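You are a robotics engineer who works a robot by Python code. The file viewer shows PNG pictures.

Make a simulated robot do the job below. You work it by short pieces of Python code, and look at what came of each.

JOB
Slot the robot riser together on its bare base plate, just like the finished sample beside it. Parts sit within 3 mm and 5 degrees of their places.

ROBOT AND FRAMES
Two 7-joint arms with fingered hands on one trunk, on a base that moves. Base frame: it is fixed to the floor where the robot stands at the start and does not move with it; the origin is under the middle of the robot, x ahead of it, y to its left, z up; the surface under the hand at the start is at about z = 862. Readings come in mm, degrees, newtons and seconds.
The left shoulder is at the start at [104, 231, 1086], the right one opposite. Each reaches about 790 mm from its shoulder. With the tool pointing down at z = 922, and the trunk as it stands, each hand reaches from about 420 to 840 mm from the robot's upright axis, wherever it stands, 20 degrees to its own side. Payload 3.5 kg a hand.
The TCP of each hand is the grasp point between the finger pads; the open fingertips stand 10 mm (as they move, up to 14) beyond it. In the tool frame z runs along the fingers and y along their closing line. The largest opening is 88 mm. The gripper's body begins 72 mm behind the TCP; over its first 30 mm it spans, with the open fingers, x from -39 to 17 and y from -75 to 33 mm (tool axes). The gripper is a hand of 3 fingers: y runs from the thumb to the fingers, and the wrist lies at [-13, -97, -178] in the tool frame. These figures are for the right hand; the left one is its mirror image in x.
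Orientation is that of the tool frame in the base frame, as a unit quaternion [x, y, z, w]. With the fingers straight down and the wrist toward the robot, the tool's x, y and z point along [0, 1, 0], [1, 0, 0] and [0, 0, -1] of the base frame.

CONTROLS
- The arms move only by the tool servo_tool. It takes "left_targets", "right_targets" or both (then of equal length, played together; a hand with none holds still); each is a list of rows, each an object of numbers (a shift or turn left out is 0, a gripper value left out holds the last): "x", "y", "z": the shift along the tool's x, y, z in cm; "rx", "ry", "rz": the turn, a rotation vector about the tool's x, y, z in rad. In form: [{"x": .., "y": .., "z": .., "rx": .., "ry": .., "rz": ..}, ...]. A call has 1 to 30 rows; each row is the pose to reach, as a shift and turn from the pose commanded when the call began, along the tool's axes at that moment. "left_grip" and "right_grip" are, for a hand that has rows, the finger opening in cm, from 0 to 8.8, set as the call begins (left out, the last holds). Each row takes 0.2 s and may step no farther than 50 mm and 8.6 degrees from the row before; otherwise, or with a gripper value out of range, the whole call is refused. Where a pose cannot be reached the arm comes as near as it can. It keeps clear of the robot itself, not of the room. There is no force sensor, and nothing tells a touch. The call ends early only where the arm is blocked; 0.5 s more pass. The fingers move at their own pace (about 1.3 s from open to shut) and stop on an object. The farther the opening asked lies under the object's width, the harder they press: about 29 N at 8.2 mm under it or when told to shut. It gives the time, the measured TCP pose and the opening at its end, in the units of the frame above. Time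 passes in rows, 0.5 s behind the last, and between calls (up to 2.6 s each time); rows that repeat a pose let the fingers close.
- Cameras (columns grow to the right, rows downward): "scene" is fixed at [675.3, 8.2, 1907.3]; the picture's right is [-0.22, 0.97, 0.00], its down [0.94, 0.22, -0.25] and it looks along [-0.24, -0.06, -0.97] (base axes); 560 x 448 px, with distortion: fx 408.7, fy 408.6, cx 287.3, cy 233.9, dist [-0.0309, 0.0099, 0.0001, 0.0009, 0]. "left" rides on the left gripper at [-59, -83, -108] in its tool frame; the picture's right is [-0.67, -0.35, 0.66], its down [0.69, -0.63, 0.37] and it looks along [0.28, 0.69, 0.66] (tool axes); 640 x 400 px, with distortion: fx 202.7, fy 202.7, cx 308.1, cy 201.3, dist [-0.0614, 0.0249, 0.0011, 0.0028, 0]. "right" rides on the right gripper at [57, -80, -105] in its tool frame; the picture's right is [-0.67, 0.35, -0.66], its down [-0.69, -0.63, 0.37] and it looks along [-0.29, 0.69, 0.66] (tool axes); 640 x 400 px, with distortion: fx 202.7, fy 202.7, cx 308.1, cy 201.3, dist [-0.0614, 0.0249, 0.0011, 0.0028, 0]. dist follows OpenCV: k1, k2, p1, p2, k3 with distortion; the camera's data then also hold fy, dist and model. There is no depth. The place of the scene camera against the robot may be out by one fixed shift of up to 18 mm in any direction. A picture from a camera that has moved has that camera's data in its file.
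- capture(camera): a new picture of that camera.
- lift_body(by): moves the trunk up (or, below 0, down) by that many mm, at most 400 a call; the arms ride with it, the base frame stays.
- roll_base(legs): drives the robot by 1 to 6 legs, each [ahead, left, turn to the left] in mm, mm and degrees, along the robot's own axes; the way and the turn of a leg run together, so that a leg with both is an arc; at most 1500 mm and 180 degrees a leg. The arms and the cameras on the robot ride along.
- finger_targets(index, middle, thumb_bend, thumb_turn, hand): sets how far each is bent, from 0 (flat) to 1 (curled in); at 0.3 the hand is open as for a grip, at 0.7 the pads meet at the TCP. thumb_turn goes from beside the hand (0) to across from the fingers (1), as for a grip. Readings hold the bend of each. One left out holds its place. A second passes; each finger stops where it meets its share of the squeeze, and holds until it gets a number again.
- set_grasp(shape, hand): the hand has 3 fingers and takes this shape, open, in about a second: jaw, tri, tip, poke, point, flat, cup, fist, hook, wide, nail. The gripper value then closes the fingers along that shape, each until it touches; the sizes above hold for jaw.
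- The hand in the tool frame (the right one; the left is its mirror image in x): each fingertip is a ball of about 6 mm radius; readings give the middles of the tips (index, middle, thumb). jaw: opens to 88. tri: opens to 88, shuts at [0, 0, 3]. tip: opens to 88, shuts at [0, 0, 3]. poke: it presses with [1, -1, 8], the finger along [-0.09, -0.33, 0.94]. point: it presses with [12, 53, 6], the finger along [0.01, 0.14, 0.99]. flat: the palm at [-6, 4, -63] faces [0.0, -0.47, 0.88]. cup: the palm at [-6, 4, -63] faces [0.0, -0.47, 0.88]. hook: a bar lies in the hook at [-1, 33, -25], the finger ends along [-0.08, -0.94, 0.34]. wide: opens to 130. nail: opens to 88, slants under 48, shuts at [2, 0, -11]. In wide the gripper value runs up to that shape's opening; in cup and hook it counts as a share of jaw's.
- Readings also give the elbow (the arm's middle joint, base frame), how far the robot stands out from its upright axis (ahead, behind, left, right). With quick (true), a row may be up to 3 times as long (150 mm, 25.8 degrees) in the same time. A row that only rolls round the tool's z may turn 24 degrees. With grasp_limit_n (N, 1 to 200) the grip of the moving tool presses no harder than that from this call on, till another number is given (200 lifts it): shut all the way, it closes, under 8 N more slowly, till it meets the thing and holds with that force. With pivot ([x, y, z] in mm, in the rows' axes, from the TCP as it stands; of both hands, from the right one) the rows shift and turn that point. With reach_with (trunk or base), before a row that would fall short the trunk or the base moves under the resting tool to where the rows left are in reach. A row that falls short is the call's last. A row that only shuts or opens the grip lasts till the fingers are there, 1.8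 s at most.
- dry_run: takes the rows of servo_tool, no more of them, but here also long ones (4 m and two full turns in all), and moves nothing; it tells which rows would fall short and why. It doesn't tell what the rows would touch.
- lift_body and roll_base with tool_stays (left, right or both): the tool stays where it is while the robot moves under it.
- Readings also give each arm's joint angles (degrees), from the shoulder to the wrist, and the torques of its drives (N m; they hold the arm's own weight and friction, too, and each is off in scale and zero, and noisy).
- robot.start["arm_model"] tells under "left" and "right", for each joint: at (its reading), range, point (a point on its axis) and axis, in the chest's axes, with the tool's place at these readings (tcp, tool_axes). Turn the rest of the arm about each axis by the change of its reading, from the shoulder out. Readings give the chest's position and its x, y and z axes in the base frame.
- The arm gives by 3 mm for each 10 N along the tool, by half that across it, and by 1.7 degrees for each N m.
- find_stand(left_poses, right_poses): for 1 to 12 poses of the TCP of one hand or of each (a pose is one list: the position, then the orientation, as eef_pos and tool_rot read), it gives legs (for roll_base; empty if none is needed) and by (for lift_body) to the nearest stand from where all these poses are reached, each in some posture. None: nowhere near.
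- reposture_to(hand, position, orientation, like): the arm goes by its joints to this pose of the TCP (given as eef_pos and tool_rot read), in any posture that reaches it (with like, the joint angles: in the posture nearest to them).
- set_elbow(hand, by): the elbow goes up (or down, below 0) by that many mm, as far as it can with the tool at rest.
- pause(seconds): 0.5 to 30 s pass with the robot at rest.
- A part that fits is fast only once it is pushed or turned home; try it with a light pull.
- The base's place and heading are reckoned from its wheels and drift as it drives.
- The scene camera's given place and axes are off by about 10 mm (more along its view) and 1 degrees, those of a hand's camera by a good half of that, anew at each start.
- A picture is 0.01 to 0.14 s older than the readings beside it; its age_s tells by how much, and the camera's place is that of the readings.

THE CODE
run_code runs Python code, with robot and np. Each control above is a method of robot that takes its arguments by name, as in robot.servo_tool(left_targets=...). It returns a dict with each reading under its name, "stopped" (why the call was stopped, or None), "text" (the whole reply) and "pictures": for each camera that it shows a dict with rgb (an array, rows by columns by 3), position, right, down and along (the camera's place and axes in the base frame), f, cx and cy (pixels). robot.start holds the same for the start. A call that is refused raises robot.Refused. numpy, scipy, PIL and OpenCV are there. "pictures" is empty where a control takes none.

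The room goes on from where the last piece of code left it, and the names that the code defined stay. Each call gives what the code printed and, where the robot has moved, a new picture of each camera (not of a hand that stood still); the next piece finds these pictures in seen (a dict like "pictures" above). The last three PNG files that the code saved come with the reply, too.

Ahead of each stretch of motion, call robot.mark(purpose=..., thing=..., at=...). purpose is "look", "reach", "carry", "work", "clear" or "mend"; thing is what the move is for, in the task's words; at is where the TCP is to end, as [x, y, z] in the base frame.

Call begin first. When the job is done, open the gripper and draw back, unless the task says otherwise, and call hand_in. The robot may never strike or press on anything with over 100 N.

Request:
begin()

```text
The code runs in /workdir/runs/start0.
clock: 0.0
left_eef_pos: [467.8, 21.3, 1109.3]
left_tool_rot: [0.707, 0.707, 0.0, -0.001]
left_opening: 87.7
left_shape: jaw
left_bend: [0.3, 0.3, 0.3, 0.97]
left_fingertips: [[-4.6, 49.3, 1.6], [9.2, 50.0, 3.1], [0.0, -50.4, 0.5]]
left_joint angles: [133.2, 51.9, -74.4, 109.5, 126.0, -112.3, 123.9]
left_joint torques: [11.65, 3.8, 5.66, -2.26, -0.31, -0.31, 0.01]
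left_elbow: [338.5, 315.3, 1254.8]
right_eef_pos: [345.3, -360.6, 1165.1]
right_tool_rot: [0.707, 0.707, 0.0, -0.002]
right_opening: 87.5
right_shape: jaw
right_bend: [0.3, 0.3, 0.3, 0.97]
right_fingertips: [[5.2, 48.2, 1.7], [-8.9, 50.2, 3.3], [-0.4, -50.2, 1.7]]
right_joint angles: [70.6, 146.9, -26.1, 120.6, 156.8, -81.2, 41.8]
right_joint torques: [-0.25, 3.6, 3.55, -3.88, -0.02, 0.25, 0.08]
right_elbow: [-21.1, -440.2, 1252.2]
trunk travel left (down, up): [-150.0, 305.0]
robot x, y, heading: [3.6, 1.6, -0.1]
stands out: [531.0, 234.0, 371.0, 515.0]
chest position: [46.2, -0.8, 1067.4]
chest axes: [[0.9697, 0.0002, -0.2445], [0.0, 1.0, 0.001], [0.2445, -0.001, 0.9697]]
at 0 s; pictures: scene, right, left
```

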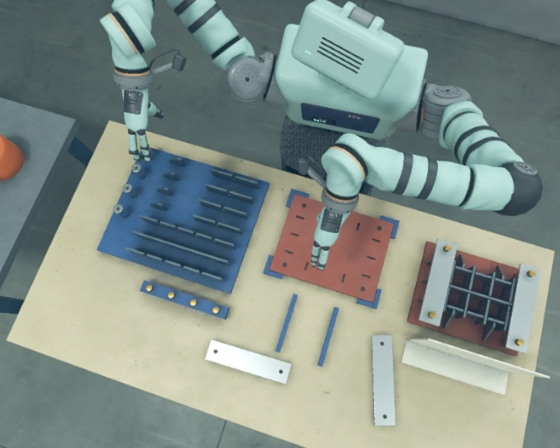

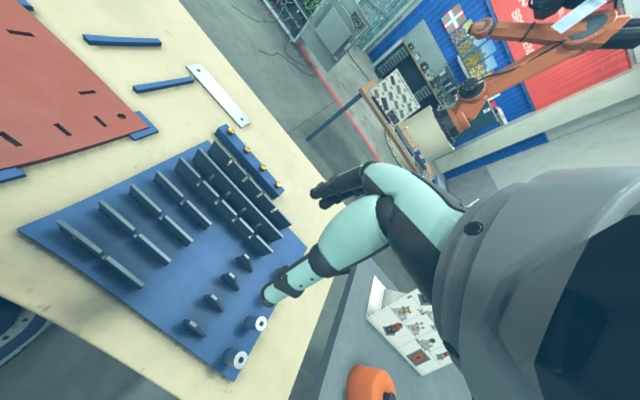

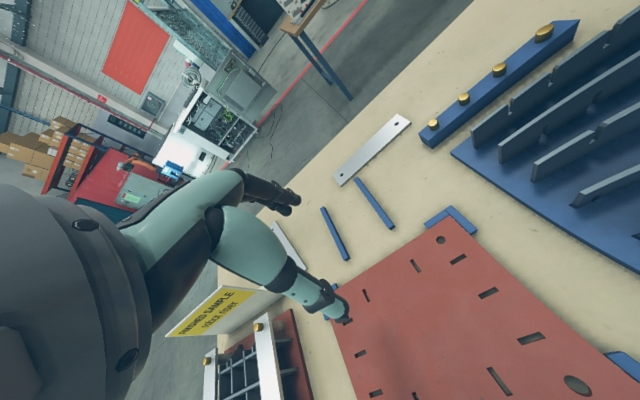

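```python
import cv2, json
from PIL import Image
print(robot.start.keys())
for k,v in robot.start['pictures'].items():
    print(k, {a:(b if a!='rgb' else b.shape) for a,b in v.items()})
print(robot.start['arm_model'])
def crop(pic, box, s, name):
    rgb = pic['rgb'] if isinstance(pic,dict) else pic
    x0,y0,x1,y1=box
    im=Image.fromarray(np.asarray(rgb,dtype=np.uint8)[y0:y1,x0:x1]).resize(((x1-x0)*s,(y1-y0)*s),Image.BICUBIC)
    im.save(name)
P0=robot.start['pictures']
crop(P0['scene'],(390,220,560,410),6,'a.png')
crop(P0['scene'],(85,130,285,330),5,'b.png')
crop(P0['scene'],(190,180,420,440),4,'c.png')
```

```text
dict_keys(['stopped', 'text', 'clock', 'left_eef_pos', 'left_tool_rot', 'left_opening', 'left_shape', 'left_bend', 'left_fingertips', 'left_joint angles', 'left_joint torques', 'left_elbow', 'right_eef_pos', 'right_tool_rot', 'right_opening', 'right_shape', 'right_bend', 'right_fingertips', 'right_joint angles', 'right_joint torques', 'right_elbow', 'trunk travel left (down, up)', 'robot x, y, heading', 'stands out', 'chest position', 'chest axes', 'pictures', 'arm_model'])
scene {'position': array([ 675.3,    8.2, 1907.3]), 'right': array([-0.2233,  0.9748,  0.    ]), 'down': array([ 0.9437,  0.2162, -0.2505]), 'along': array([-0.2442, -0.0559, -0.9681]), 'f': 408.7, 'cx': 287.3, 'cy': 233.9, 'fy': 408.6, 'dist': array([-0.0309,  0.0099,  0.0001,  0.0009,  0.    ]), 'model': 'radial', 'age_s': 0.028, 'rgb': (448, 560, 3)}
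right {'position': array([ 265.6, -304.8, 1270.5]), 'right': array([ 0.3494, -0.6722,  0.6528]), 'down': array([-0.6305, -0.684 , -0.3668]), 'along': array([ 0.6931, -0.2834, -0.6628]), 'f': 202.7, 'cx': 308.1, 'cy': 201.3, 'fy': 202.7, 'dist': array([-0.0614,  0.0249,  0.0011,  0.0028,  0.    ]), 'model': 'radial', 'age_s': 0.043, 'rgb': (400, 640, 3)}
left {'position': array([ 383. ,  -38.8, 1218.3]), 'right': array([-0.3481, -0.6697, -0.656 ]), 'down': array([-0.6299,  0.6854, -0.3653]), 'along': array([ 0.6942,  0.2861, -0.6605]), 'f': 202.7, 'cx': 308.1, 'cy': 201.3, 'fy': 202.7, 'dist': array([-0.0614,  0.0249,  0.0011,  0.0028,  0.    ]), 'model': 'radial', 'age_s': 0.028, 'rgb': (400, 640, 3)}
{'left': {'at': [133.2, 51.93, -74.41, 109.49, 125.99, -112.27, 123.93], 'range': [[-66.0, 170.0], [-23.0, 147.0], [-147.0, 147.0], [2.0, 144.0], [-164.0, 164.0], [-164.0, 164.0], [-172.0, 172.0]], 'point': [[36.9, 174.1, 0.5], [51.3, 231.6, 32.5], [105.3, 265.8, 96.4], [237.3, 318.9, 254.5], [256.0, 229.0, 282.3], [256.7, 35.0, 293.9], [299.6, 34.9, 259.5]], 'axis': [[0.0006, -0.9556, -0.2946], [-0.6865, -0.2146, 0.6947], [-0.5971, -0.3788, -0.7071], [0.7728, -0.0353, -0.6337], [-0.0035, 0.9982, -0.0599], [-0.8397, 0.4832, -0.2478], [-0.7799, 0.0008, 0.6259]], 'slides': [False, False, False, False, False, False, False], 'tcp': [394.4, 22.1, 145.4], 'tool_axes': [[0.0002, 1.0, -0.001], [0.9692, 0.0, 0.2462], [0.2462, -0.001, -0.9692]]}, 'right': {'at': [70.59, 146.9, -26.1, 120.55, 156.84, -81.17, 41.84], 'range': [[-66.0, 170.0], [-23.0, 147.0], [-147.0, 147.0], [2.0, 144.0], [-164.0, 164.0], [-164.0, 164.0], [-172.0, 172.0]], 'point': [[36.8, -171.9, 0.8], [55.5, -235.4, 13.6], [1.0, -296.1, 52.4], [-108.6, -439.1, 165.6], [-38.0, -429.3, 229.8], [124.8, -371.5, 319.1], [167.6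, -371.5, 284.6]], 'axis': [[-0.001, -0.955, 0.2965], [-0.33, -0.2795, -0.9017], [-0.6039, -0.6716, 0.4292], [-0.5063, 0.7392, 0.4441], [0.8371, 0.2975, 0.4591], [0.7512, -0.6455, 0.1381], [0.78, -0.001, -0.6258]], 'slides': [False, False, False, False, False, False, False], 'tcp': [262.4, -359.0, 170.6], 'tool_axes': [[0.0006, 1.0, -0.0009], [0.9692, -0.0003, 0.2463], [0.2463, -0.001, -0.9692]]}}
at 0 s; pictures: a.png, b.png, c.png
```

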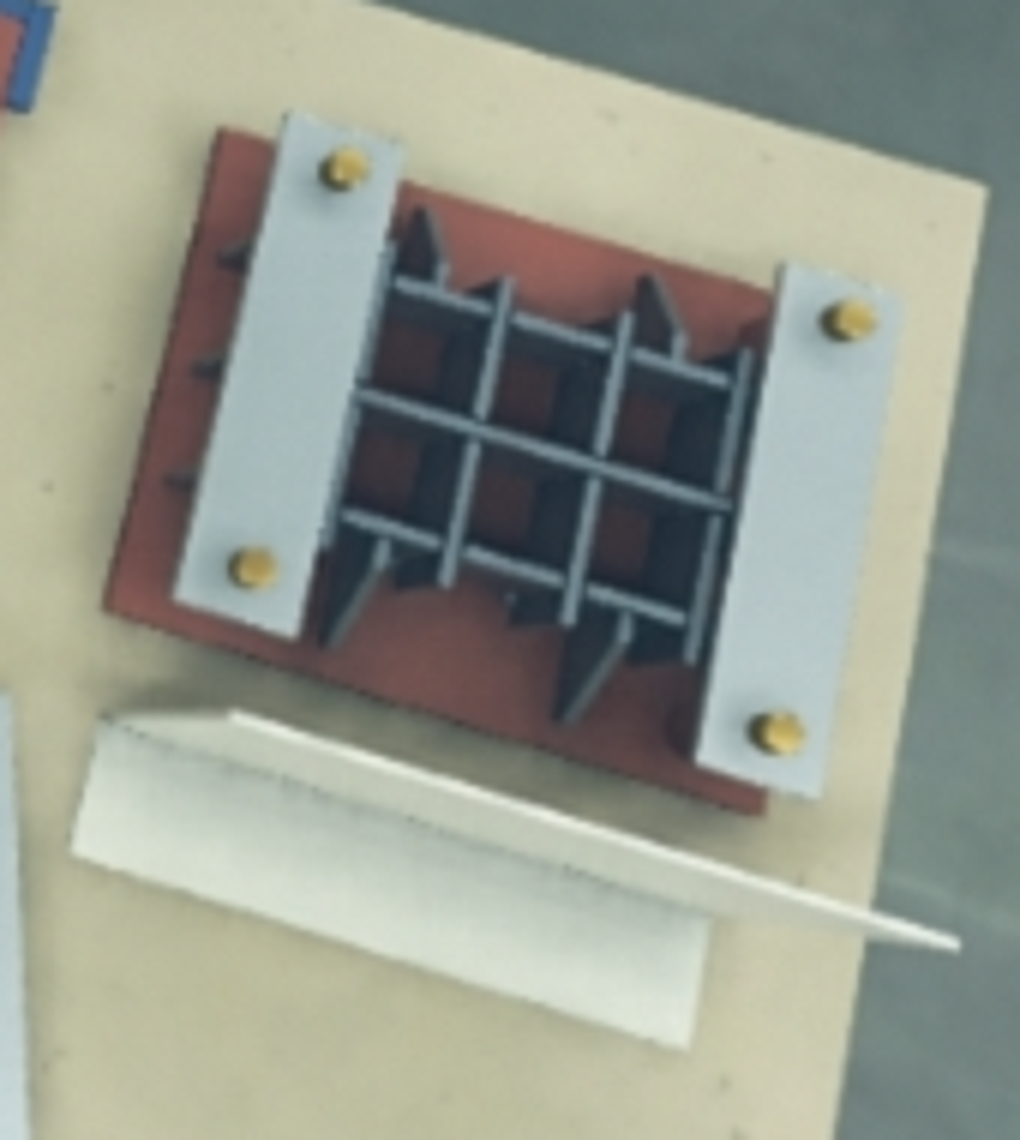

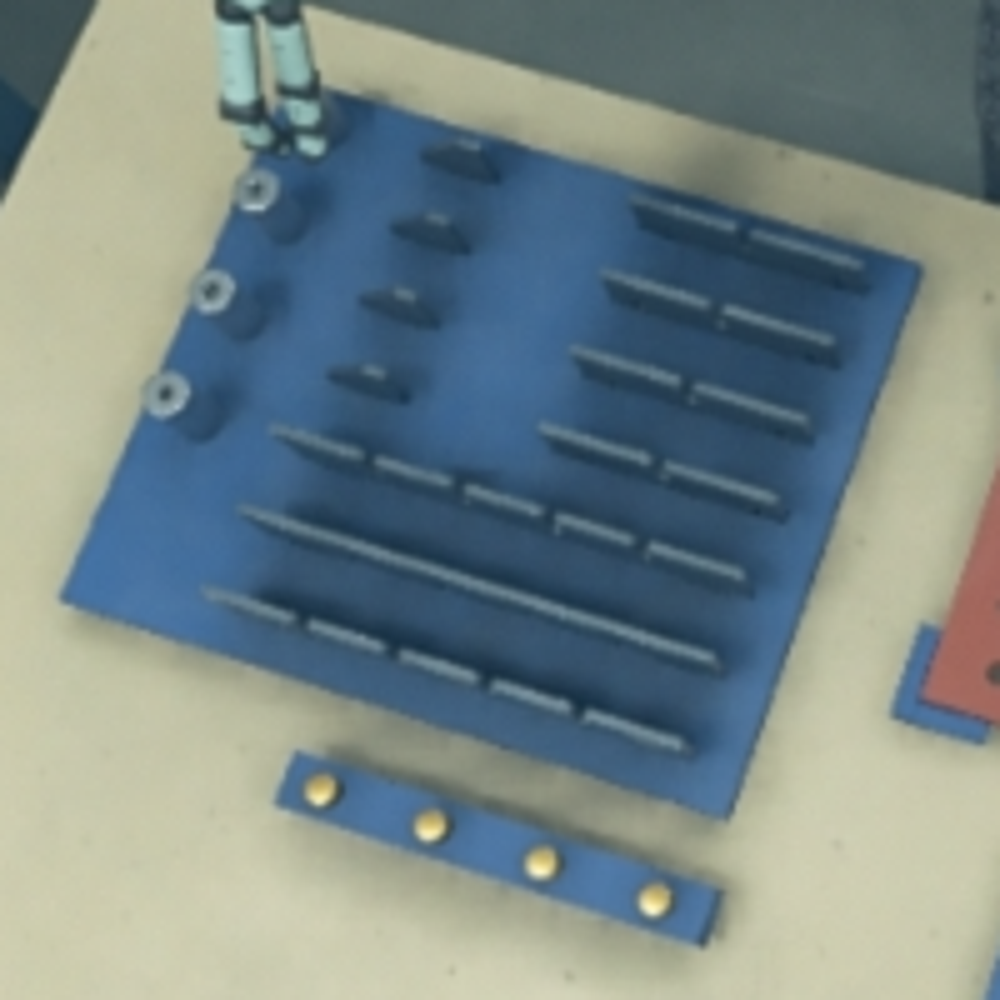

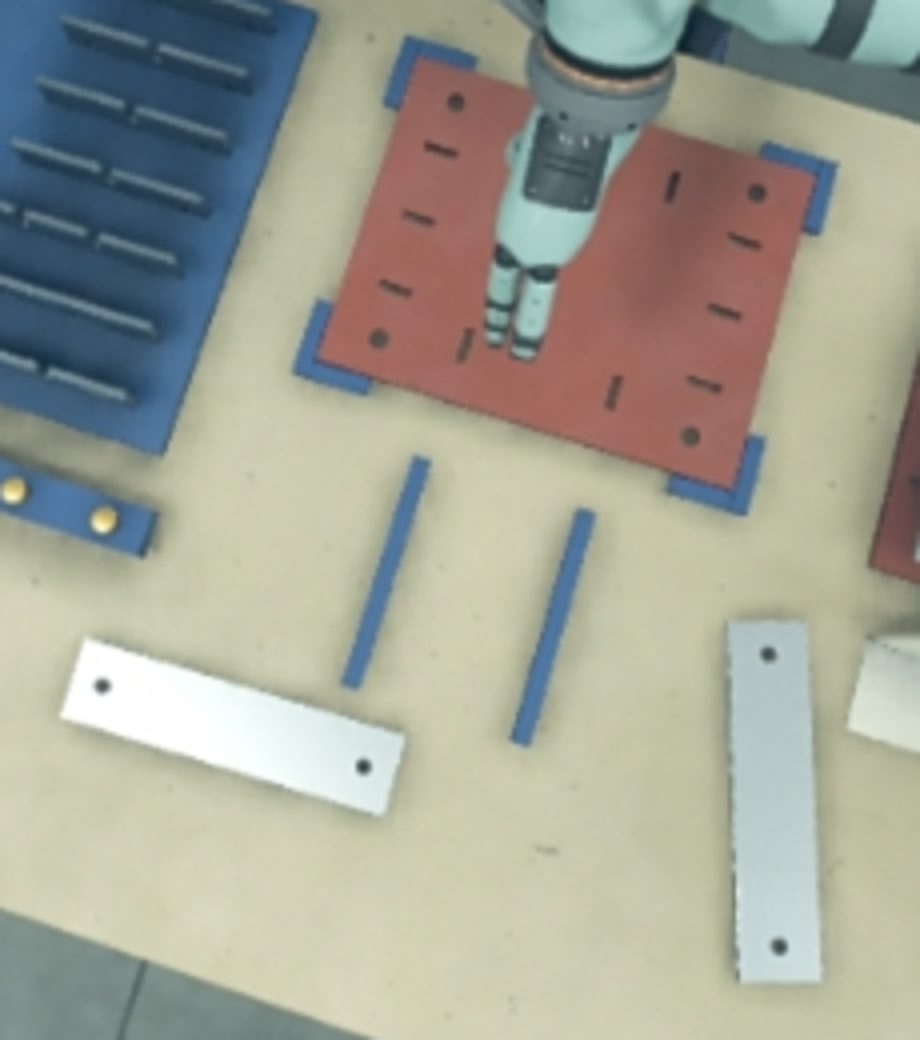

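```python
crop(P0['right'],(10,110,320,390),4,'a.png')
crop(P0['left'],(400,10,640,290),4,'b.png')
crop(P0['left'],(160,180,480,400),4,'c.png')
```

```text
at 0 s; pictures: a.png, b.png, c.png
```

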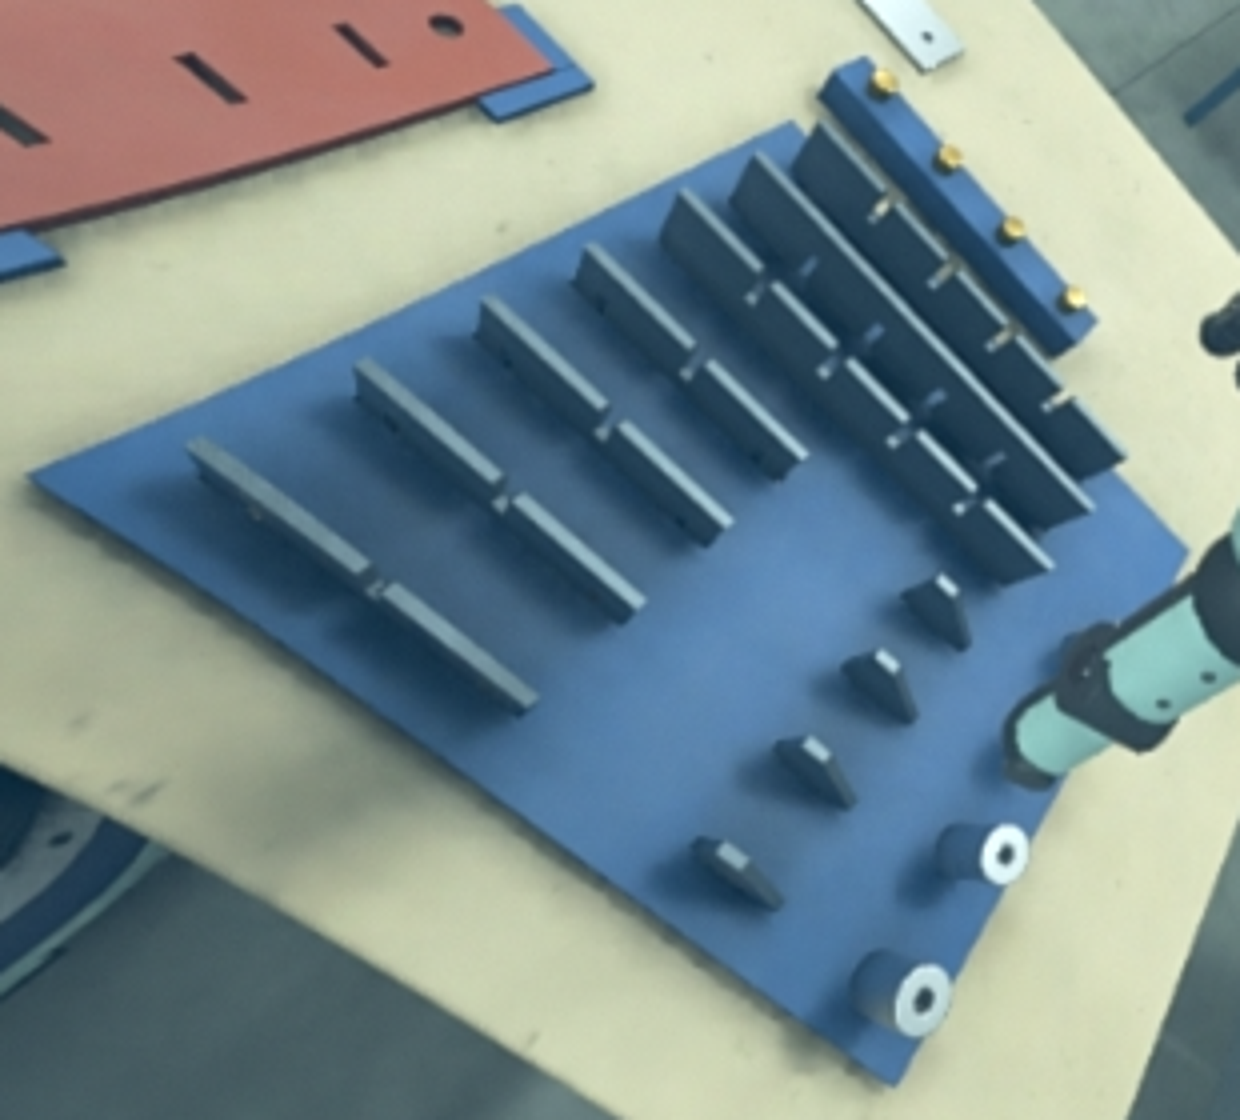

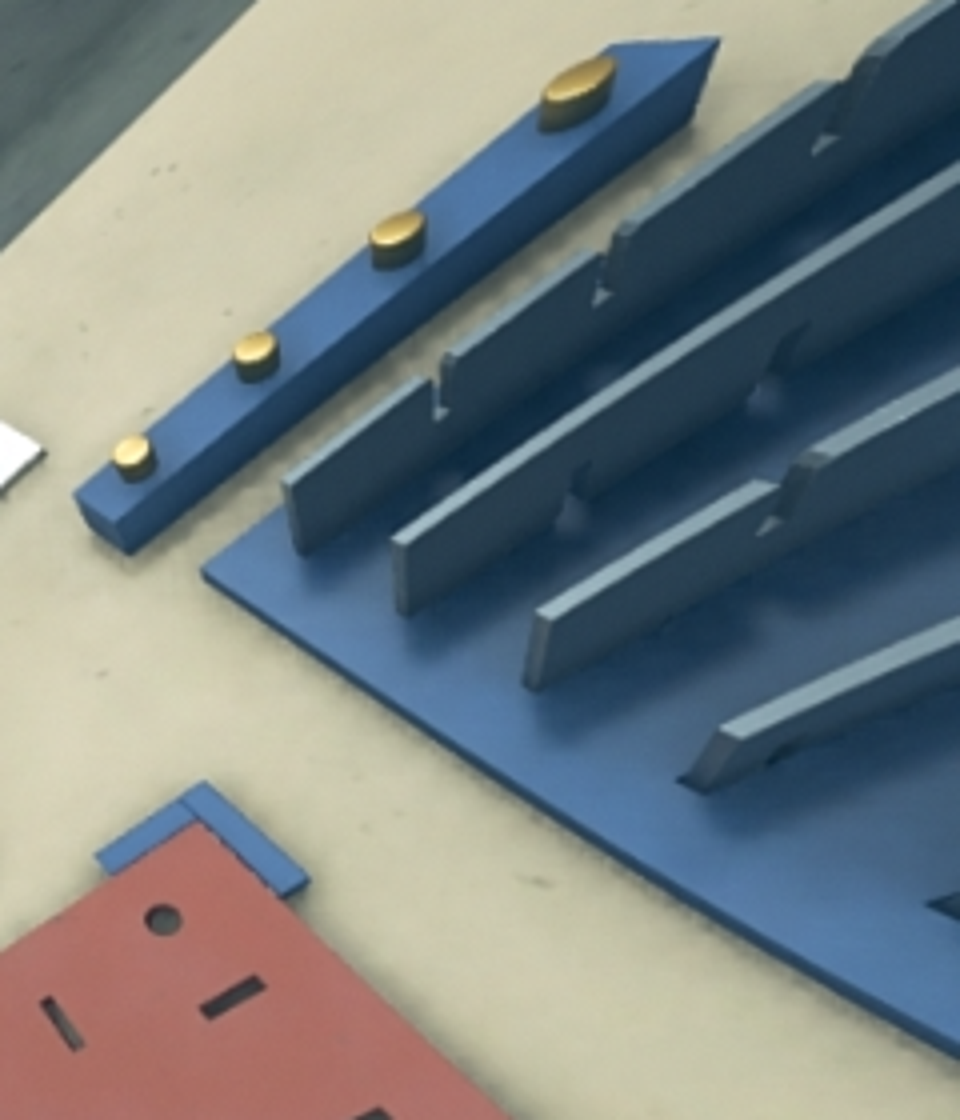

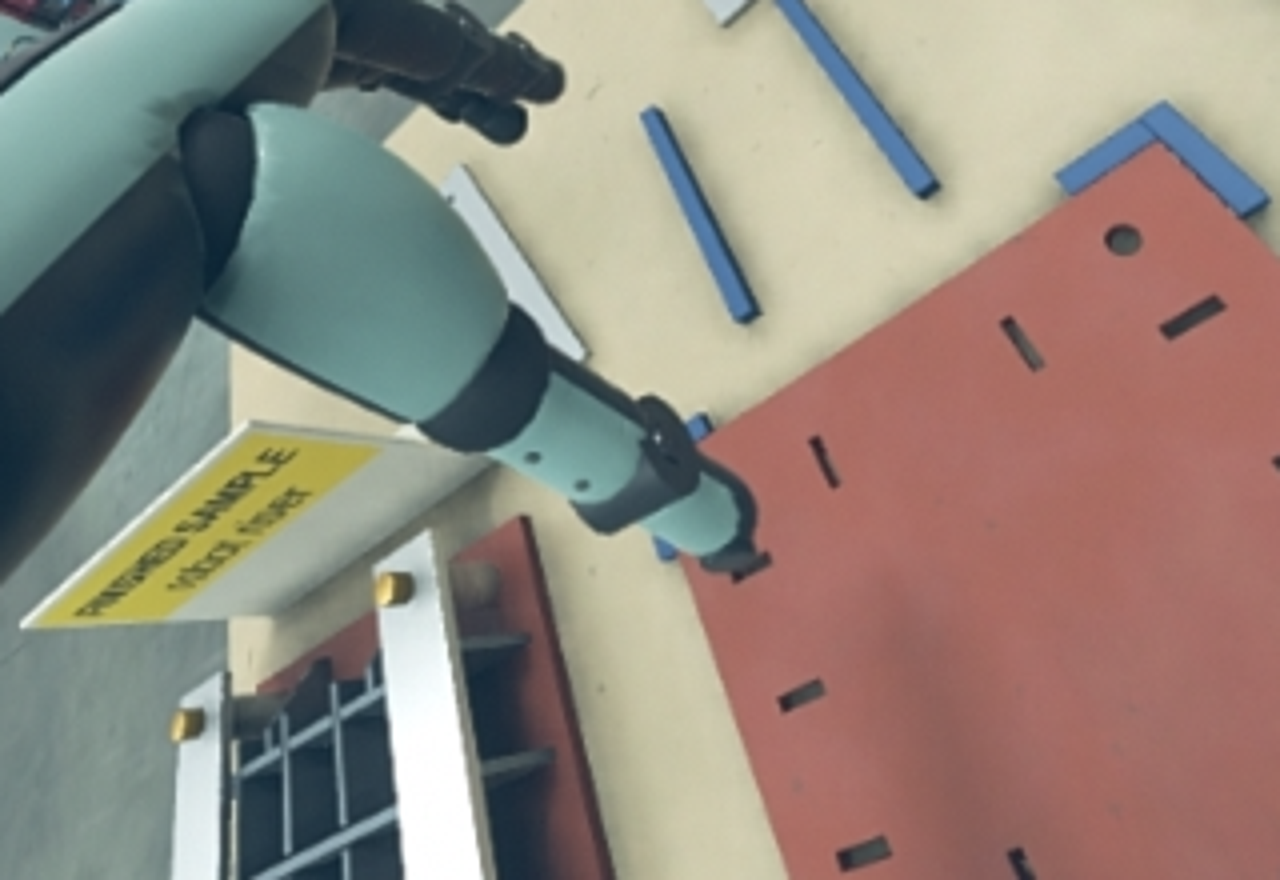

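```python
from scipy.spatial.transform import Rotation as Rot
from scipy.optimize import least_squares
import pickle, os
np.set_printoptions(precision=2, suppress=True, linewidth=160)
def camR(p):
    R=np.array([p['right'],p['down'],p['along']],float).T
    u,s,vt=np.linalg.svd(R); return u@vt
def proj(p,X):
    X=np.atleast_2d(np.asarray(X,float))
    Xc=(X-p['position'])@camR(p)
    x=Xc[:,0]/Xc[:,2]; y=Xc[:,1]/Xc[:,2]
    k1,k2,p1,p2,k3=p['dist']; r2=x*x+y*y
    d=1+k1*r2+k2*r2*r2+k3*r2**3
    xd=x*d+2*p1*x*y+p2*(r2+2*x*x); yd=y*d+p1*(r2+2*y*y)+2*p2*x*y
    return np.c_[p['f']*xd+p['cx'],p['fy']*yd+p['cy']]
def ray(p,uv):
    uv=np.atleast_2d(np.asarray(uv,float))
    xd=(uv[:,0]-p['cx'])/p['f']; yd=(uv[:,1]-p['cy'])/p['fy']
    k1,k2,p1,p2,k3=p['dist']
    x=xd.copy(); y=yd.copy()
    for i in range(60):
        r2=x*x+y*y; d=1+k1*r2+k2*r2*r2+k3*r2**3
        xn=(xd-2*p1*x*y-p2*(r2+2*x*x))/d; yn=(yd-p1*(r2+2*y*y)-2*p2*x*y)/d
        x=0.5*x+0.5*xn; y=0.5*y+0.5*yn
    v=np.c_[x,y,np.ones_like(x)]@camR(p).T
    return v/np.linalg.norm(v,axis=1)[:,None]
def onz(p,uv,z):
    v=ray(p,uv); t=(z-p['position'][2])/v[:,2]
    return p['position']+v*t[:,None]
def warp(p,X):
    sh=X.shape[:2]
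    uv=proj(p,X.reshape(-1,3)).reshape(sh+(2,)).astype(np.float32)
    Xc=((X.reshape(-1,3)-p['position'])@camR(p))[:,2].reshape(sh)
    uv[Xc<=1]=-100
    return cv2.remap(np.asarray(p['rgb'],np.uint8),uv[...,0],uv[...,1],cv2.INTER_CUBIC)
def ortho(p,xr,yr,z,s,name=None,grid=20):
    # picture: up = +x , left = +y
    xs=np.arange(xr[1],xr[0],-1/s); ys=np.arange(yr[1],yr[0],-1/s)
    XX,YY=np.meshgrid(xs,ys,indexing='ij')
    im=warp(p,np.dstack([XX,YY,np.full_like(XX,z)])).copy()
    if grid:
        for x in np.arange(np.ceil(xr[0]/grid)*grid,xr[1],grid):
            r=int(round((xr[1]-x)*s)); cv2.line(im,(0,r),(12,r),(255,255,0),1); cv2.putText(im,str(int(x)),(14,r+4),0,0.4,(255,255,0),1)
        for y in np.arange(np.ceil(yr[0]/grid)*grid,yr[1],grid):
            c=int(round((yr[1]-y)*s)); cv2.line(im,(c,0),(c,12),(255,255,0),1); cv2.putText(im,str(int(y)),(c-12,24),0,0.35,(255,255,0),1)
    if name: Image.fromarray(im).save(name)
    return im
ortho(P0['scene'],(250,950),(-650,650),862,1.2,'a.png',50)
ortho(P0['left'],(250,950),(-650,650),862,1.2,'b.png',50)
ortho(P0['right'],(250,950),(-650,650),862,1.2,'c.png',50)
```

```text
at 0 s; pictures: a.png, b.png, c.png
```

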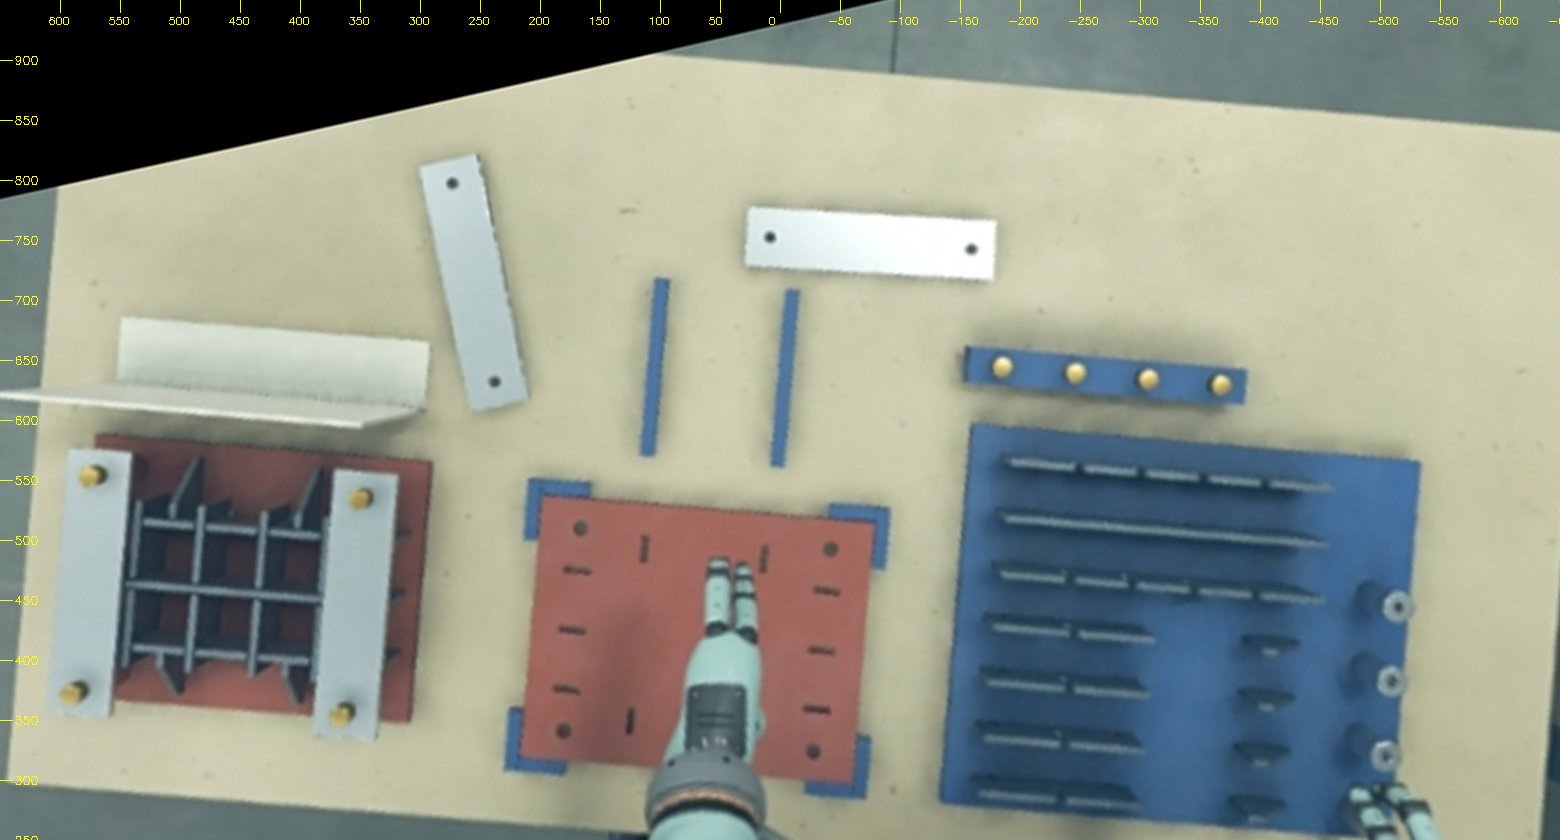

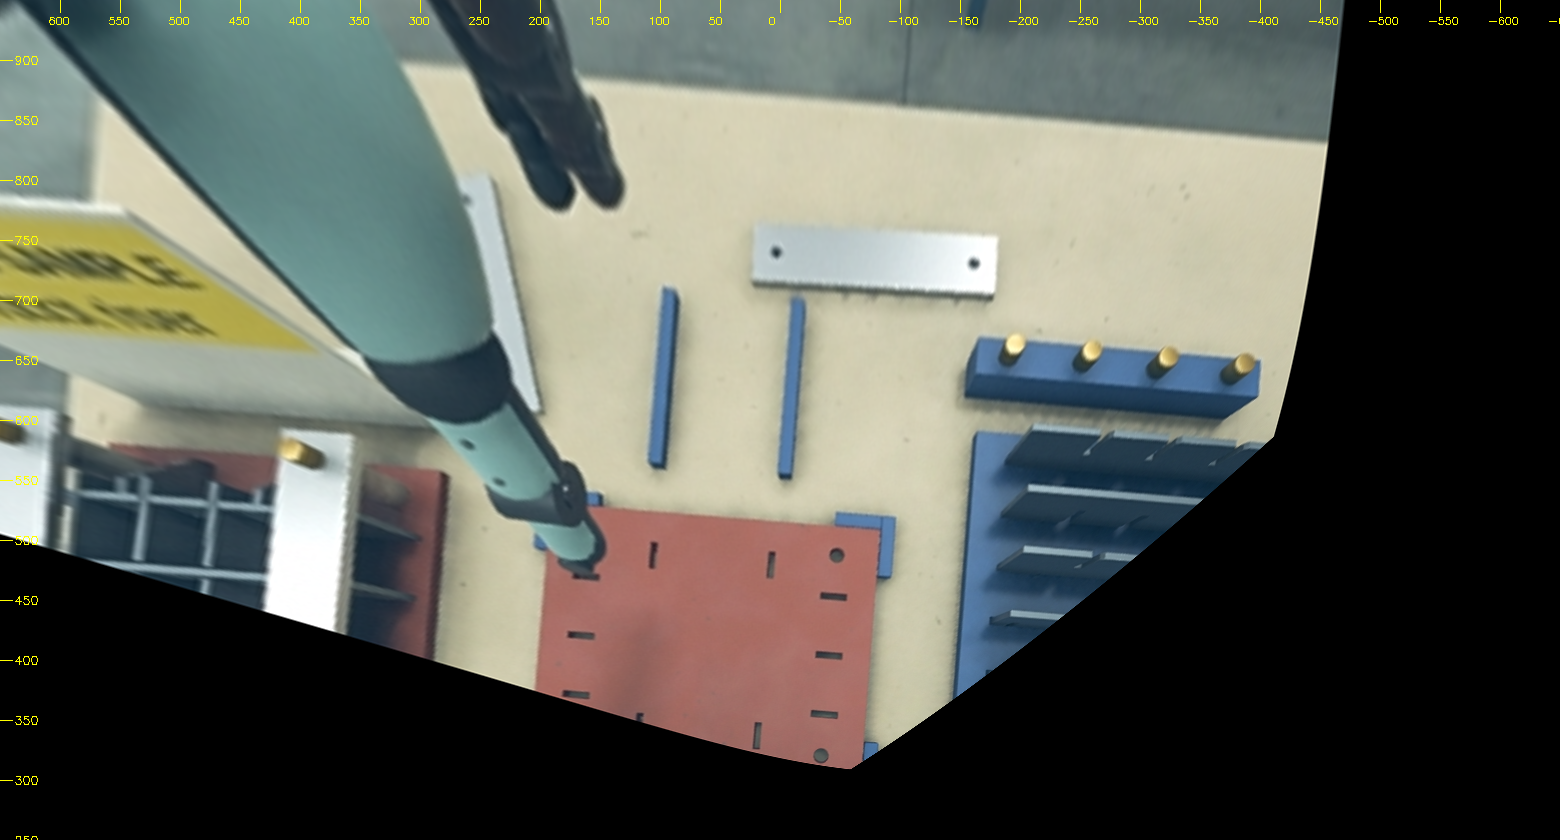

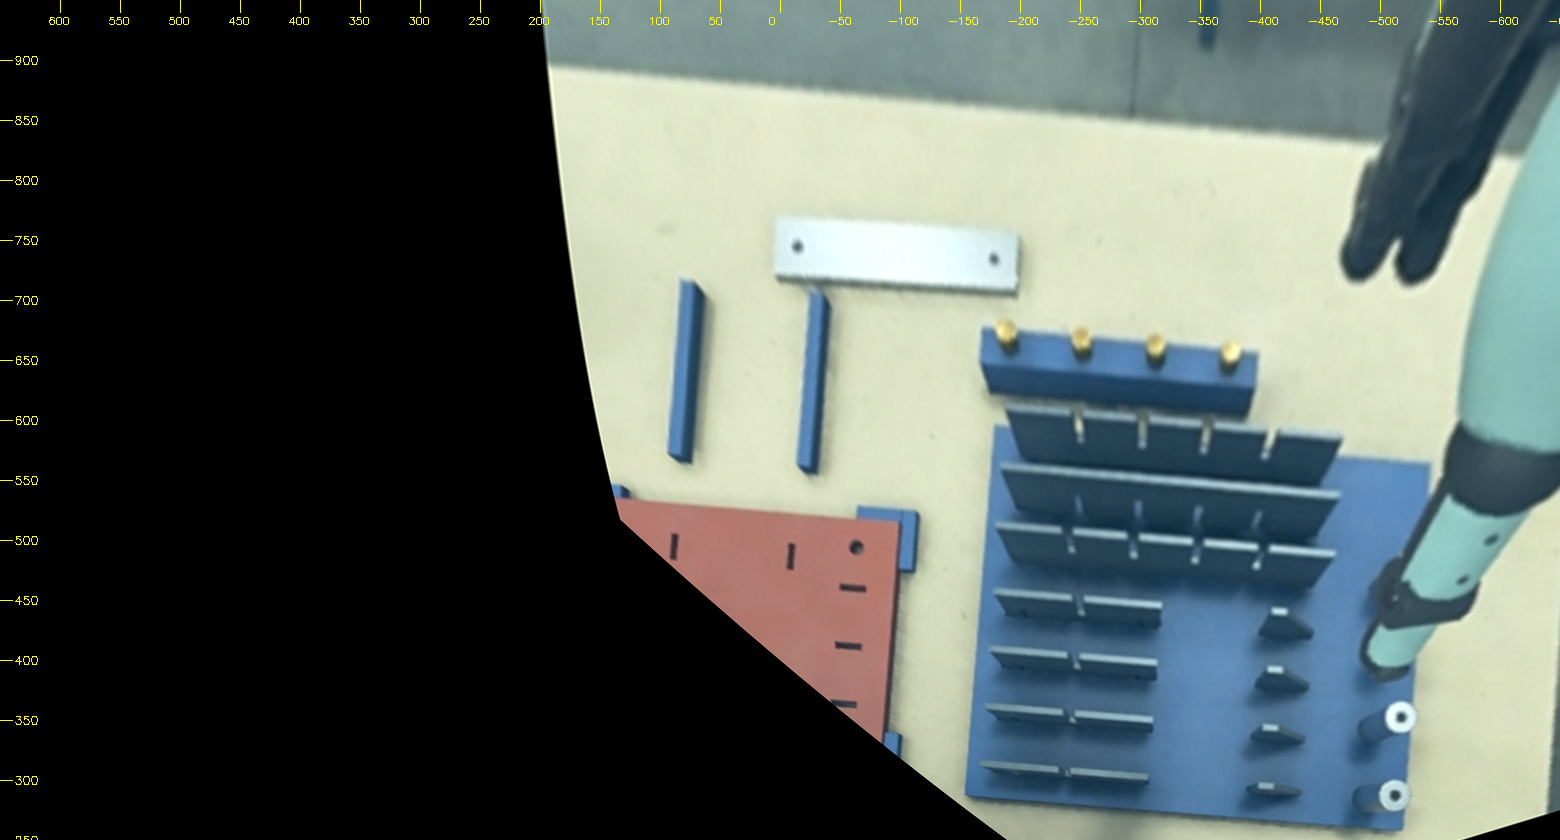

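```python
S=robot.start
for h in ['left','right']:
    R=Rot.from_quat(S[h+'_tool_rot']).as_matrix(); p=np.array(S[h+'_eef_pos'])
    print(h,S[h+'_eef_pos'],S[h+'_tool_rot'])
    c=P0[h]
    print(R.T@(c['position']-p)); print(np.round(R.T@camR(c),4).tolist())
print(S['text'])
print([a for a in dir(robot) if not a.startswith('_')])
r=robot.capture(camera='right'); print(r.keys()); print(r['text'])
print(np.abs(r['pictures']['right']['rgb'].astype(float)-P0['right']['rgb']).mean(), r['pictures']['right']['position'])
print(os.cpu_count())
```

```text
left [467.8, 21.3, 1109.3] [0.707, 0.707, 0.0, -0.001]
[ -59.95  -84.95 -108.96]
[[-0.6706, 0.6848, 0.2851], [-0.3472, -0.6294, 0.6952], [0.6555, 0.3672, 0.6599]]
right [345.3, -360.6, 1165.1] [0.707, 0.707, 0.0, -0.002]
[  56.1   -80.   -105.02]
[[-0.6703, -0.6851, -0.2853], [0.3475, -0.6295, 0.695], [-0.6557, 0.3667, 0.66]]
clock: 0.0
left_eef_pos: [467.8, 21.3, 1109.3]
left_tool_rot: [0.707, 0.707, 0.0, -0.001]
left_opening: 87.7
left_shape: jaw
left_bend: [0.3, 0.3, 0.3, 0.97]
left_fingertips: [[-4.6, 49.3, 1.6], [9.2, 50.0, 3.1], [0.0, -50.4, 0.5]]
left_joint angles: [133.2, 51.9, -74.4, 109.5, 126.0, -112.3, 123.9]
left_joint torques: [11.65, 3.8, 5.66, -2.26, -0.31, -0.31, 0.01]
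left_elbow: [338.5, 315.3, 1254.8]
right_eef_pos: [345.3, -360.6, 1165.1]
right_tool_rot: [0.707, 0.707, 0.0, -0.002]
right_opening: 87.5
right_shape: jaw
right_bend: [0.3, 0.3, 0.3, 0.97]
right_fingertips: [[5.2, 48.2, 1.7], [-8.9, 50.2, 3.3], [-0.4, -50.2, 1.7]]
right_joint angles: [70.6, 146.9, -26.1, 120.6, 156.8, -81.2, 41.8]
right_joint torques: [-0.25, 3.6, 3.55, -3.88, -0.02, 0.25, 0.08]
right_elbow: [-21.1, -440.2, 1252.2]
trunk travel left (down, up): [-150.0, 305.0]
robot x, y, heading: [3.6, 1.6, -0.1]
stands out: [531.0, 234.0, 371.0, 515.0]
chest position: [46.2, -0.8, 1067.4]
chest axes: [[0.9697, 0.0002, -0.2445], [0.0, 1.0, 0.001], [0.2445, -0.001, 0.9697]]
['Refused', 'start']
dict_keys(['stopped', 'text', 'taken', 'pictures'])
taken
0.98189453125 [ 265.6 -304.8 1270.5]
2
at 0 s; pictures: none, as the robot has not moved
```

```python
RD=np.array([[0,1,0],[1,0,0],[0,0,-1.]]).T
def Rz(a): return Rot.from_euler('z',a,degrees=True).as_matrix()
def Rdown(yaw): return Rz(yaw)@RD
def pose7(p,R): return [float(v) for v in p]+[float(v) for v in Rot.from_matrix(R).as_quat()]
th=-3.4
tests={'long pick':([465,-320,900],th),'long near':([365,55,905],th),'long far':([465,55,905],th),
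'cross pick':([295,-235,890],th),'cross place R':([420,-20,905],th+90),'cross place L':([410,135,905],th+90),
'gus pick':([285,-400,890],th),'gus far':([490,110,900],th+90),'gus near':([340,110,900],th-90),'gus near2':([345,10,900],th-90),'spacer':([280,-490,900],th),'pin':([630,-370,900],th),'plate':([735,-80,865],th)}
for k,(p,y) in tests.items():
    r=robot.find_stand(right_poses=[pose7(p,Rdown(y))]); print(k,r['text'])
r=robot.find_stand(right_poses=[pose7(p,Rdown(y)) for k,(p,y) in tests.items() if k not in('plate','gus near','gus near2')]); print(r)
ortho(P0['scene'],(-1200,1000),(-1400,1400),0,0.4,'a.png',100);
```

```text
long pick legs: []
by: 0.0
long near legs: []
by: 0.0
long far legs: []
by: 0.0
cross pick legs: []
by: 200.0
cross place R legs: []
by: 0.0
cross place L legs: []
by: 100.0
gus pick legs: []
by: 100.0
gus far legs: [[0.0, 75.0, 0.0]]
by: 0.0
gus near legs: [[75.0, 75.0, 0.0]]
by: 0.0
gus near2 legs: []
by: 0.0
spacer legs: []
by: 0.0
pin legs: []
by: 0.0
plate legs: [[75.0, 75.0, 0.0]]
by: 0.0
{'stopped': None, 'text': 'legs: [[75.0, 0.0, 0.0]]\nby: 200.0', 'legs': [[75.0, 0.0, 0.0]], 'by': 200.0, 'pictures': {}}
at 0 s; pictures: scene, a.png
```

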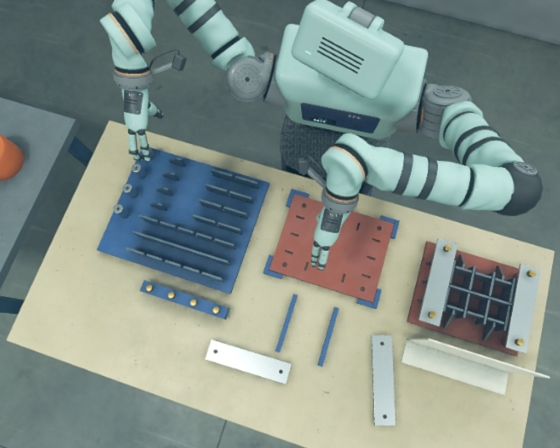

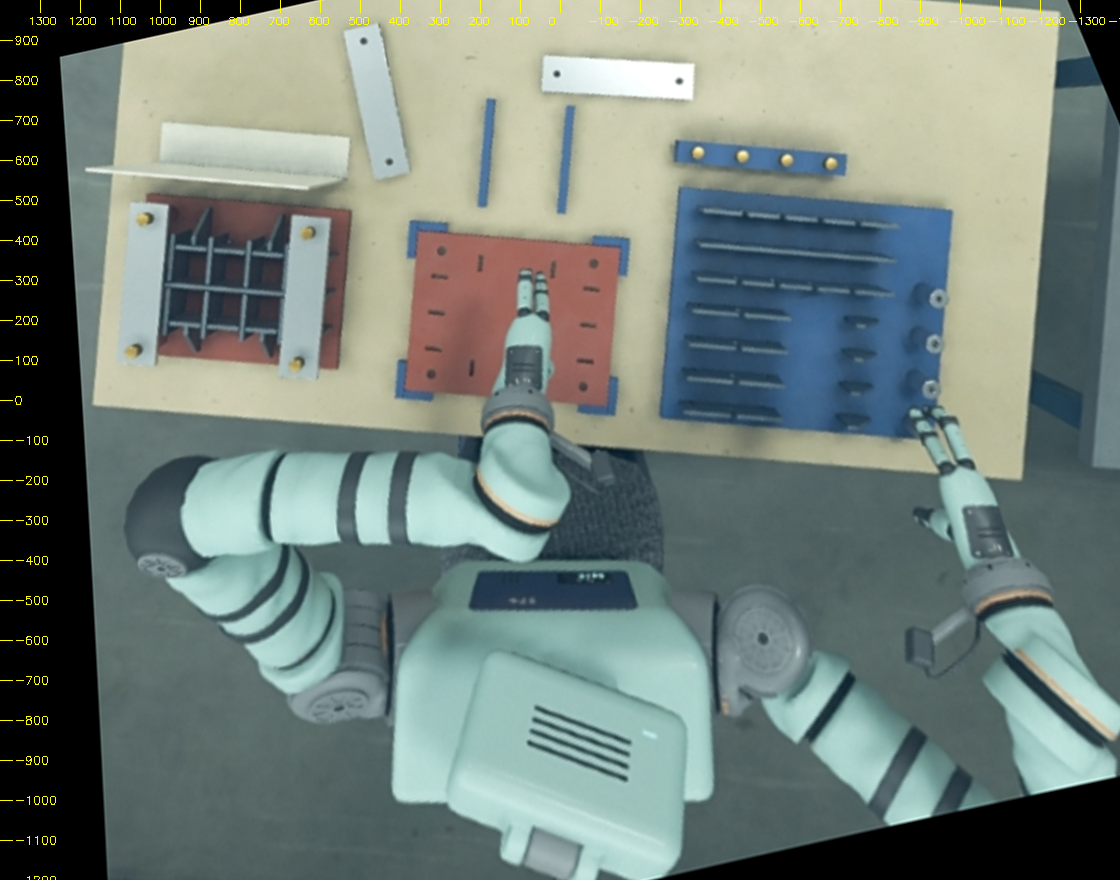

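```python
AM=robot.start['arm_model']
def rotv(axis,ang):
    a=np.asarray(axis,float); a=a/np.linalg.norm(a); K=np.array([[0,-a[2],a[1]],[a[2],0,-a[0]],[-a[1],a[0],0]])
    return np.eye(3)+np.sin(ang)*K+(1-np.cos(ang))*K@K
def fk(h,q,full=False):
    m=AM[h]; R=np.eye(3); t=np.zeros(3); pts=[];axs=[]
    for i in range(7):
        p=np.array(m['point'][i]); a=np.array(m['axis'][i]); a=a/np.linalg.norm(a)
        pts.append(R@p+t); axs.append(R@a)
        Ri=rotv(a,np.radians(q[i]-m['at'][i])); t=R@(p-Ri@p)+t; R=R@Ri
    P=R@np.array(m['tcp'])+t; T=R@np.array(m['tool_axes']).T
    return (P,T,np.array(pts),np.array(axs)) if full else (P,T)
def chest(S):
    return np.array(S['chest position']),np.array(S['chest axes']).T
def ik(h,p,R,ch,q0,iters=150,center=0.0):
    cp,cR=ch; pl=cR.T@(np.asarray(p,float)-cp); Rl=cR.T@R
    lo,hi=np.array(AM[h]['range']).T; q=np.array(q0,float)
    for it in range(iters):
        P,T,pts,axs=fk(h,q,True)
        e=np.r_[pl-P,200*Rot.from_matrix(Rl@T.T).as_rotvec()]
        J=np.c_[np.cross(axs,P-pts),200*axs].T*np.pi/180
        Jp=J.T@np.linalg.inv(J@J.T+0.05*np.eye(6))
        dq=Jp@e
        if center:
            g=1/np.maximum(q-lo,1)**2-1/np.maximum(hi-q,1)**2
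            z=(np.eye(7)-np.linalg.pinv(J)@J)@g*center
            z*=min(1,3/(np.abs(z).max()+1e-9))
            if it<iters-15: dq=dq+z
        dq*=min(1,10/(np.abs(dq).max()+1e-9))
        q=np.clip(q+dq,lo,hi)
        if not center and np.linalg.norm(e)<0.05: break
    return q,np.linalg.norm(e),np.minimum(q-lo,hi-q).min()
ch0=chest(S)
for h in ['left','right']:
    P,T=fk(h,S[h+'_joint angles']); print(ch0[0]+ch0[1]@P,S[h+'_eef_pos'])
    print(fk(h,S[h+'_joint angles'],True)[2]@ch0[1].T+ch0[0])
q0=S['right_joint angles']
for dx,dy,dz in [(0,0,0),(0,0,200),(-100,0,200),(-150,0,0),(-100,0,100)]:
    ch=(ch0[0]+[dx,dy,dz],ch0[1]); print('--',dx,dy,dz)
    for k,(p,y) in tests.items():
        q,e,m=ik('right',p,Rdown(y),ch,[60,60,-30,90,120,-80,40],80,3000)
        print('%14s'%k,np.round(q),round(e,1),round(m))
```

```text
[ 464.06   21.13 1111.91] [467.8, 21.3, 1109.3]
[[  82.1   173.31 1059.04]
 [ 103.89  230.78 1086.6 ]
 [ 171.9   264.88 1135.4 ]
 [ 338.59  317.75 1256.49]
 [ 363.46  227.8  1278.76]
 [ 366.84   33.78 1289.6 ]
 [ 400.04   33.73 1245.75]]
[ 342.23 -359.98 1168.07] [345.3, -360.6, 1165.1]
[[  82.08 -172.69 1059.01]
 [ 103.35 -236.2  1066.79]
 [  59.98 -296.95 1117.67]
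 [ -18.64 -440.09 1254.08]
 [  65.53 -430.29 1299.04]
 [ 245.23 -372.43 1345.78]
 [ 278.27 -372.44 1301.84]]
-- 0 0 0
     long pick [ 29.  85.  -7. 132.  88. -91.  84.] 0.0 12
     long near [ 147.   22. -106.  125.  103.  -79.  160.] 0.0 12
      long far [ 116.   30.  -87.  110.   98. -106.  145.] 0.0 27
    cross pick [ 90. 147. -80. 144.  77. -59.  92.] 302.5 0
 cross place R [ 75.  49. -47. 120. 111. -84.  19.] 0.0 24
 cross place L [ 91.  25. -61. 102. 100. -78.  29.] 0.0 42
      gus pick [ 70. 147. -90. 144.  69. -23.  53.] 61.9 0
       gus far [ 88.  25. -55.  88. 106. -81.  12.] 0.0 48
      gus near [ 170.  -23. -147.   30.  164. -164.  172.] 504.5 0
     gus near2 [ 167.   -1. -130.   98.  164.  -88.  172.] 123.5 0
        spacer [-31.  50.  65. 135. 109. -98.  35.] 0.0 9
           pin [ 60.  71. -32.  91.  85. -84.  57.] 0.0 53
         plate [ 89.  25. -51.  52.  66. -84.  71.] 0.0 48
-- 0 0 200
     long pick [ 17.  65. -26. 120.  47. -72.  75.] 0.0 24
     long near [  31.    1.  -58.  111.   27. -132.  112.] 0.0 24
      long far [  57.   12.  -62.   97.   47. -119.  120.] 0.0 35
    cross pick [-24.  -7.  -3. 144.  24. -85.  18.] 10.2 0
 cross place R [ 52.  39. -54. 108.  85. -70.  -3.] 0.0 36
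 cross place L [ 68.  17. -69.  90.  76. -63.  11.] 0.0 40
      gus pick [-38.  62.   8. 134.  35. -46.  56.] 0.0 10
       gus far [ 69.  17. -62.  74.  88. -63.  -9.] 0.0 40
      gus near [ 132.  -23. -138.   59.  164.  -93.  172.] 136.1 0
     gus near2 [ 142.  -23. -142.   87.  164.  -63.  172.] 76.4 0
        spacer [-34.  42.  29. 122.  72. -56.  11.] 0.0 22
           pin [ 45.  56. -34.  78.  60. -60.  47.] 0.0 66
         plate [ 84.   3. -59.   6.  55. -41.  48.] 7.1 4
-- -100 0 200
     long pick [ 37.  59. -34.  99.  53. -68.  66.] 0.0 45
     long near [  57.   12.  -62.   97.   47. -119.  120.] 0.0 35
      long far [ 70.  13. -64.  76.  48. -97. 108.] 0.0 36
    cross pick [  8.  45. -25. 133.  36. -93.  79.] 0.0 11
 cross place R [ 59.  31. -49.  83.  97. -73. -20.] 0.0 54
 cross place L [ 74.  11. -62.  64.  92. -62. -14.] 0.0 34
      gus pick [-12.  72.  -7. 123.  42. -52.  65.] 0.0 21
       gus far [ 81.   1. -48.  28. 102. -67. -42.] 0.0 24
      gus near [ 108.  -23. -139.   26.  164. -115.  172.] 89.6 0
     gus near2 [ 128.  -16. -147.   68.  164.  -77.  172.] 49.9 0
        spacer [-22.  74.   7. 111.  61. -39.  38.] 0.0 33
           pin [ 67.  38. -33.  33.  66. -50.  18.] 0.0 31
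         plate [ 84.  10. -88.  14.  71. -31.  57.] 89.3 12
-- -150 0 0
     long pick [ 63.  71. -36.  99.  84. -87.  68.] 0.0 45
     long near [ 107.   29.  -79.  101.   94. -109.  134.] 0.0 38
      long far [  99.   22.  -66.   76.   81. -105.  109.] 0.0 45
    cross pick [  40.   57.  -13.  141.   95. -135.  109.] 0.0 3
 cross place R [ 80.  35. -41.  80. 117. -95.  -5.] 0.0 47
 cross place L [ 93.  14. -50.  61. 109. -85.  -4.] 0.0 37
      gus pick [ 40. 123. -45. 131.  78. -37.  69.] 0.0 13
       gus far [107.   2. -54.  11. 128. -85. -37.] 2.5 9
      gus near [ 119.  -23.  -97.    2.  164. -164.  172.] 128.8 0
     gus near2 [ 145.    2. -136.   68.  164. -106.  172.] 79.2 0
        spacer [ -9.  74.  37. 116.  97. -86.  42.] 0.0 28
           pin [ 94.  36. -10.  11.  53. -68.  10.] 3.0 9
         plate [ 99.  14. -75.  12.  80. -45.  45.] 87.4 10
-- -100 0 100
     long pick [ 44.  70. -33. 108.  68. -79.  72.] 0.0 36
     long near [  88.   23.  -77.  107.   81. -121.  145.] 0.0 27
      long far [  84.   20.  -66.   86.   68. -108.  117.] 0.0 43
    cross pick [  12.   12.   -1.  144.   55. -134.   65.] 8.8 0
 cross place R [ 68.  37. -47.  92. 105. -82.  -7.] 0.0 52
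 cross place L [ 82.  17. -59.  75.  97. -72.  -1.] 0.0 40
      gus pick [-24.  81.  17. 133.  62. -60.  65.] 0.0 11
       gus far [ 84.  11. -49.  49. 103. -77. -21.] 0.0 34
      gus near [ 127.  -21. -133.   37.  164. -126.  172.] 137.5 0
     gus near2 [ 143.   -7. -141.   78.  164.  -84.  172.] 62.0 0
        spacer [-21.  61.  32. 121.  82. -72.  33.] 0.0 23
           pin [ 69.  48. -33.  51.  71. -67.  32.] 0.0 49
         plate [ 91.  14. -73.  19.  70. -45.  53.] 60.8 17
at 0 s; pictures: none, as the robot has not moved
```

```python
VIEWS=[]
def addview(cam,pic,st,tag,epoch=0):
    v=dict(cam=cam,pic=pic,st={k:x for k,x in st.items() if k not in('pictures','arm_model')},tag=tag,epoch=epoch,id=len(VIEWS)); VIEWS.append(v); return v
for c in ['scene','right','left']: addview(c,P0[c],S,'start')
robot.mark(purpose='reach',thing='parts in the rack (trunk height to reach them)',at=[345,-361,1165])
r=robot.lift_body(by=200,tool_stays='both'); print(r['text']); ST=r
```

```text
clock: 3.4
left_eef_pos: [466.8, 19.4, 1108.4]
left_tool_rot: [0.707, 0.707, 0.0, -0.001]
left_opening: 87.7
left_shape: jaw
left_bend: [0.3, 0.3, 0.3, 0.97]
left_fingertips: [[-4.6, 49.3, 1.6], [9.2, 50.0, 3.1], [0.0, -50.4, 0.5]]
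left_joint angles: [96.1, 40.5, -85.1, 109.8, 87.4, -94.2, 123.7]
left_joint torques: [13.76, 4.38, 6.34, -0.49, -0.32, -0.2, 0.0]
left_elbow: [326.9, 312.3, 1347.8]
right_eef_pos: [346.1, -361.3, 1165.1]
right_tool_rot: [0.708, 0.706, 0.0, -0.003]
right_opening: 87.6
right_shape: jaw
right_bend: [0.3, 0.3, 0.3, 0.97]
right_fingertips: [[5.2, 48.2, 1.7], [-8.9, 50.2, 3.3], [-0.4, -50.2, 1.7]]
right_joint angles: [46.4, 124.0, -46.0, 139.0, 96.3, -49.8, 63.1]
right_joint torques: [2.67, 6.12, 4.53, -1.74, -0.14, 0.18, 0.1]
right_elbow: [2.7, -501.9, 1426.5]
trunk travel left (down, up): [-350.0, 105.0]
robot x, y, heading: [3.6, 1.6, -0.1]
stands out: [531.0, 230.0, 371.0, 581.0]
chest position: [-17.7, -0.9, 1274.7]
chest axes: [[0.9995, 0.0, -0.0321], [0.0, 1.0, 0.0012], [0.0321, -0.0012, 0.9995]]
at 3 s; pictures: scene
```

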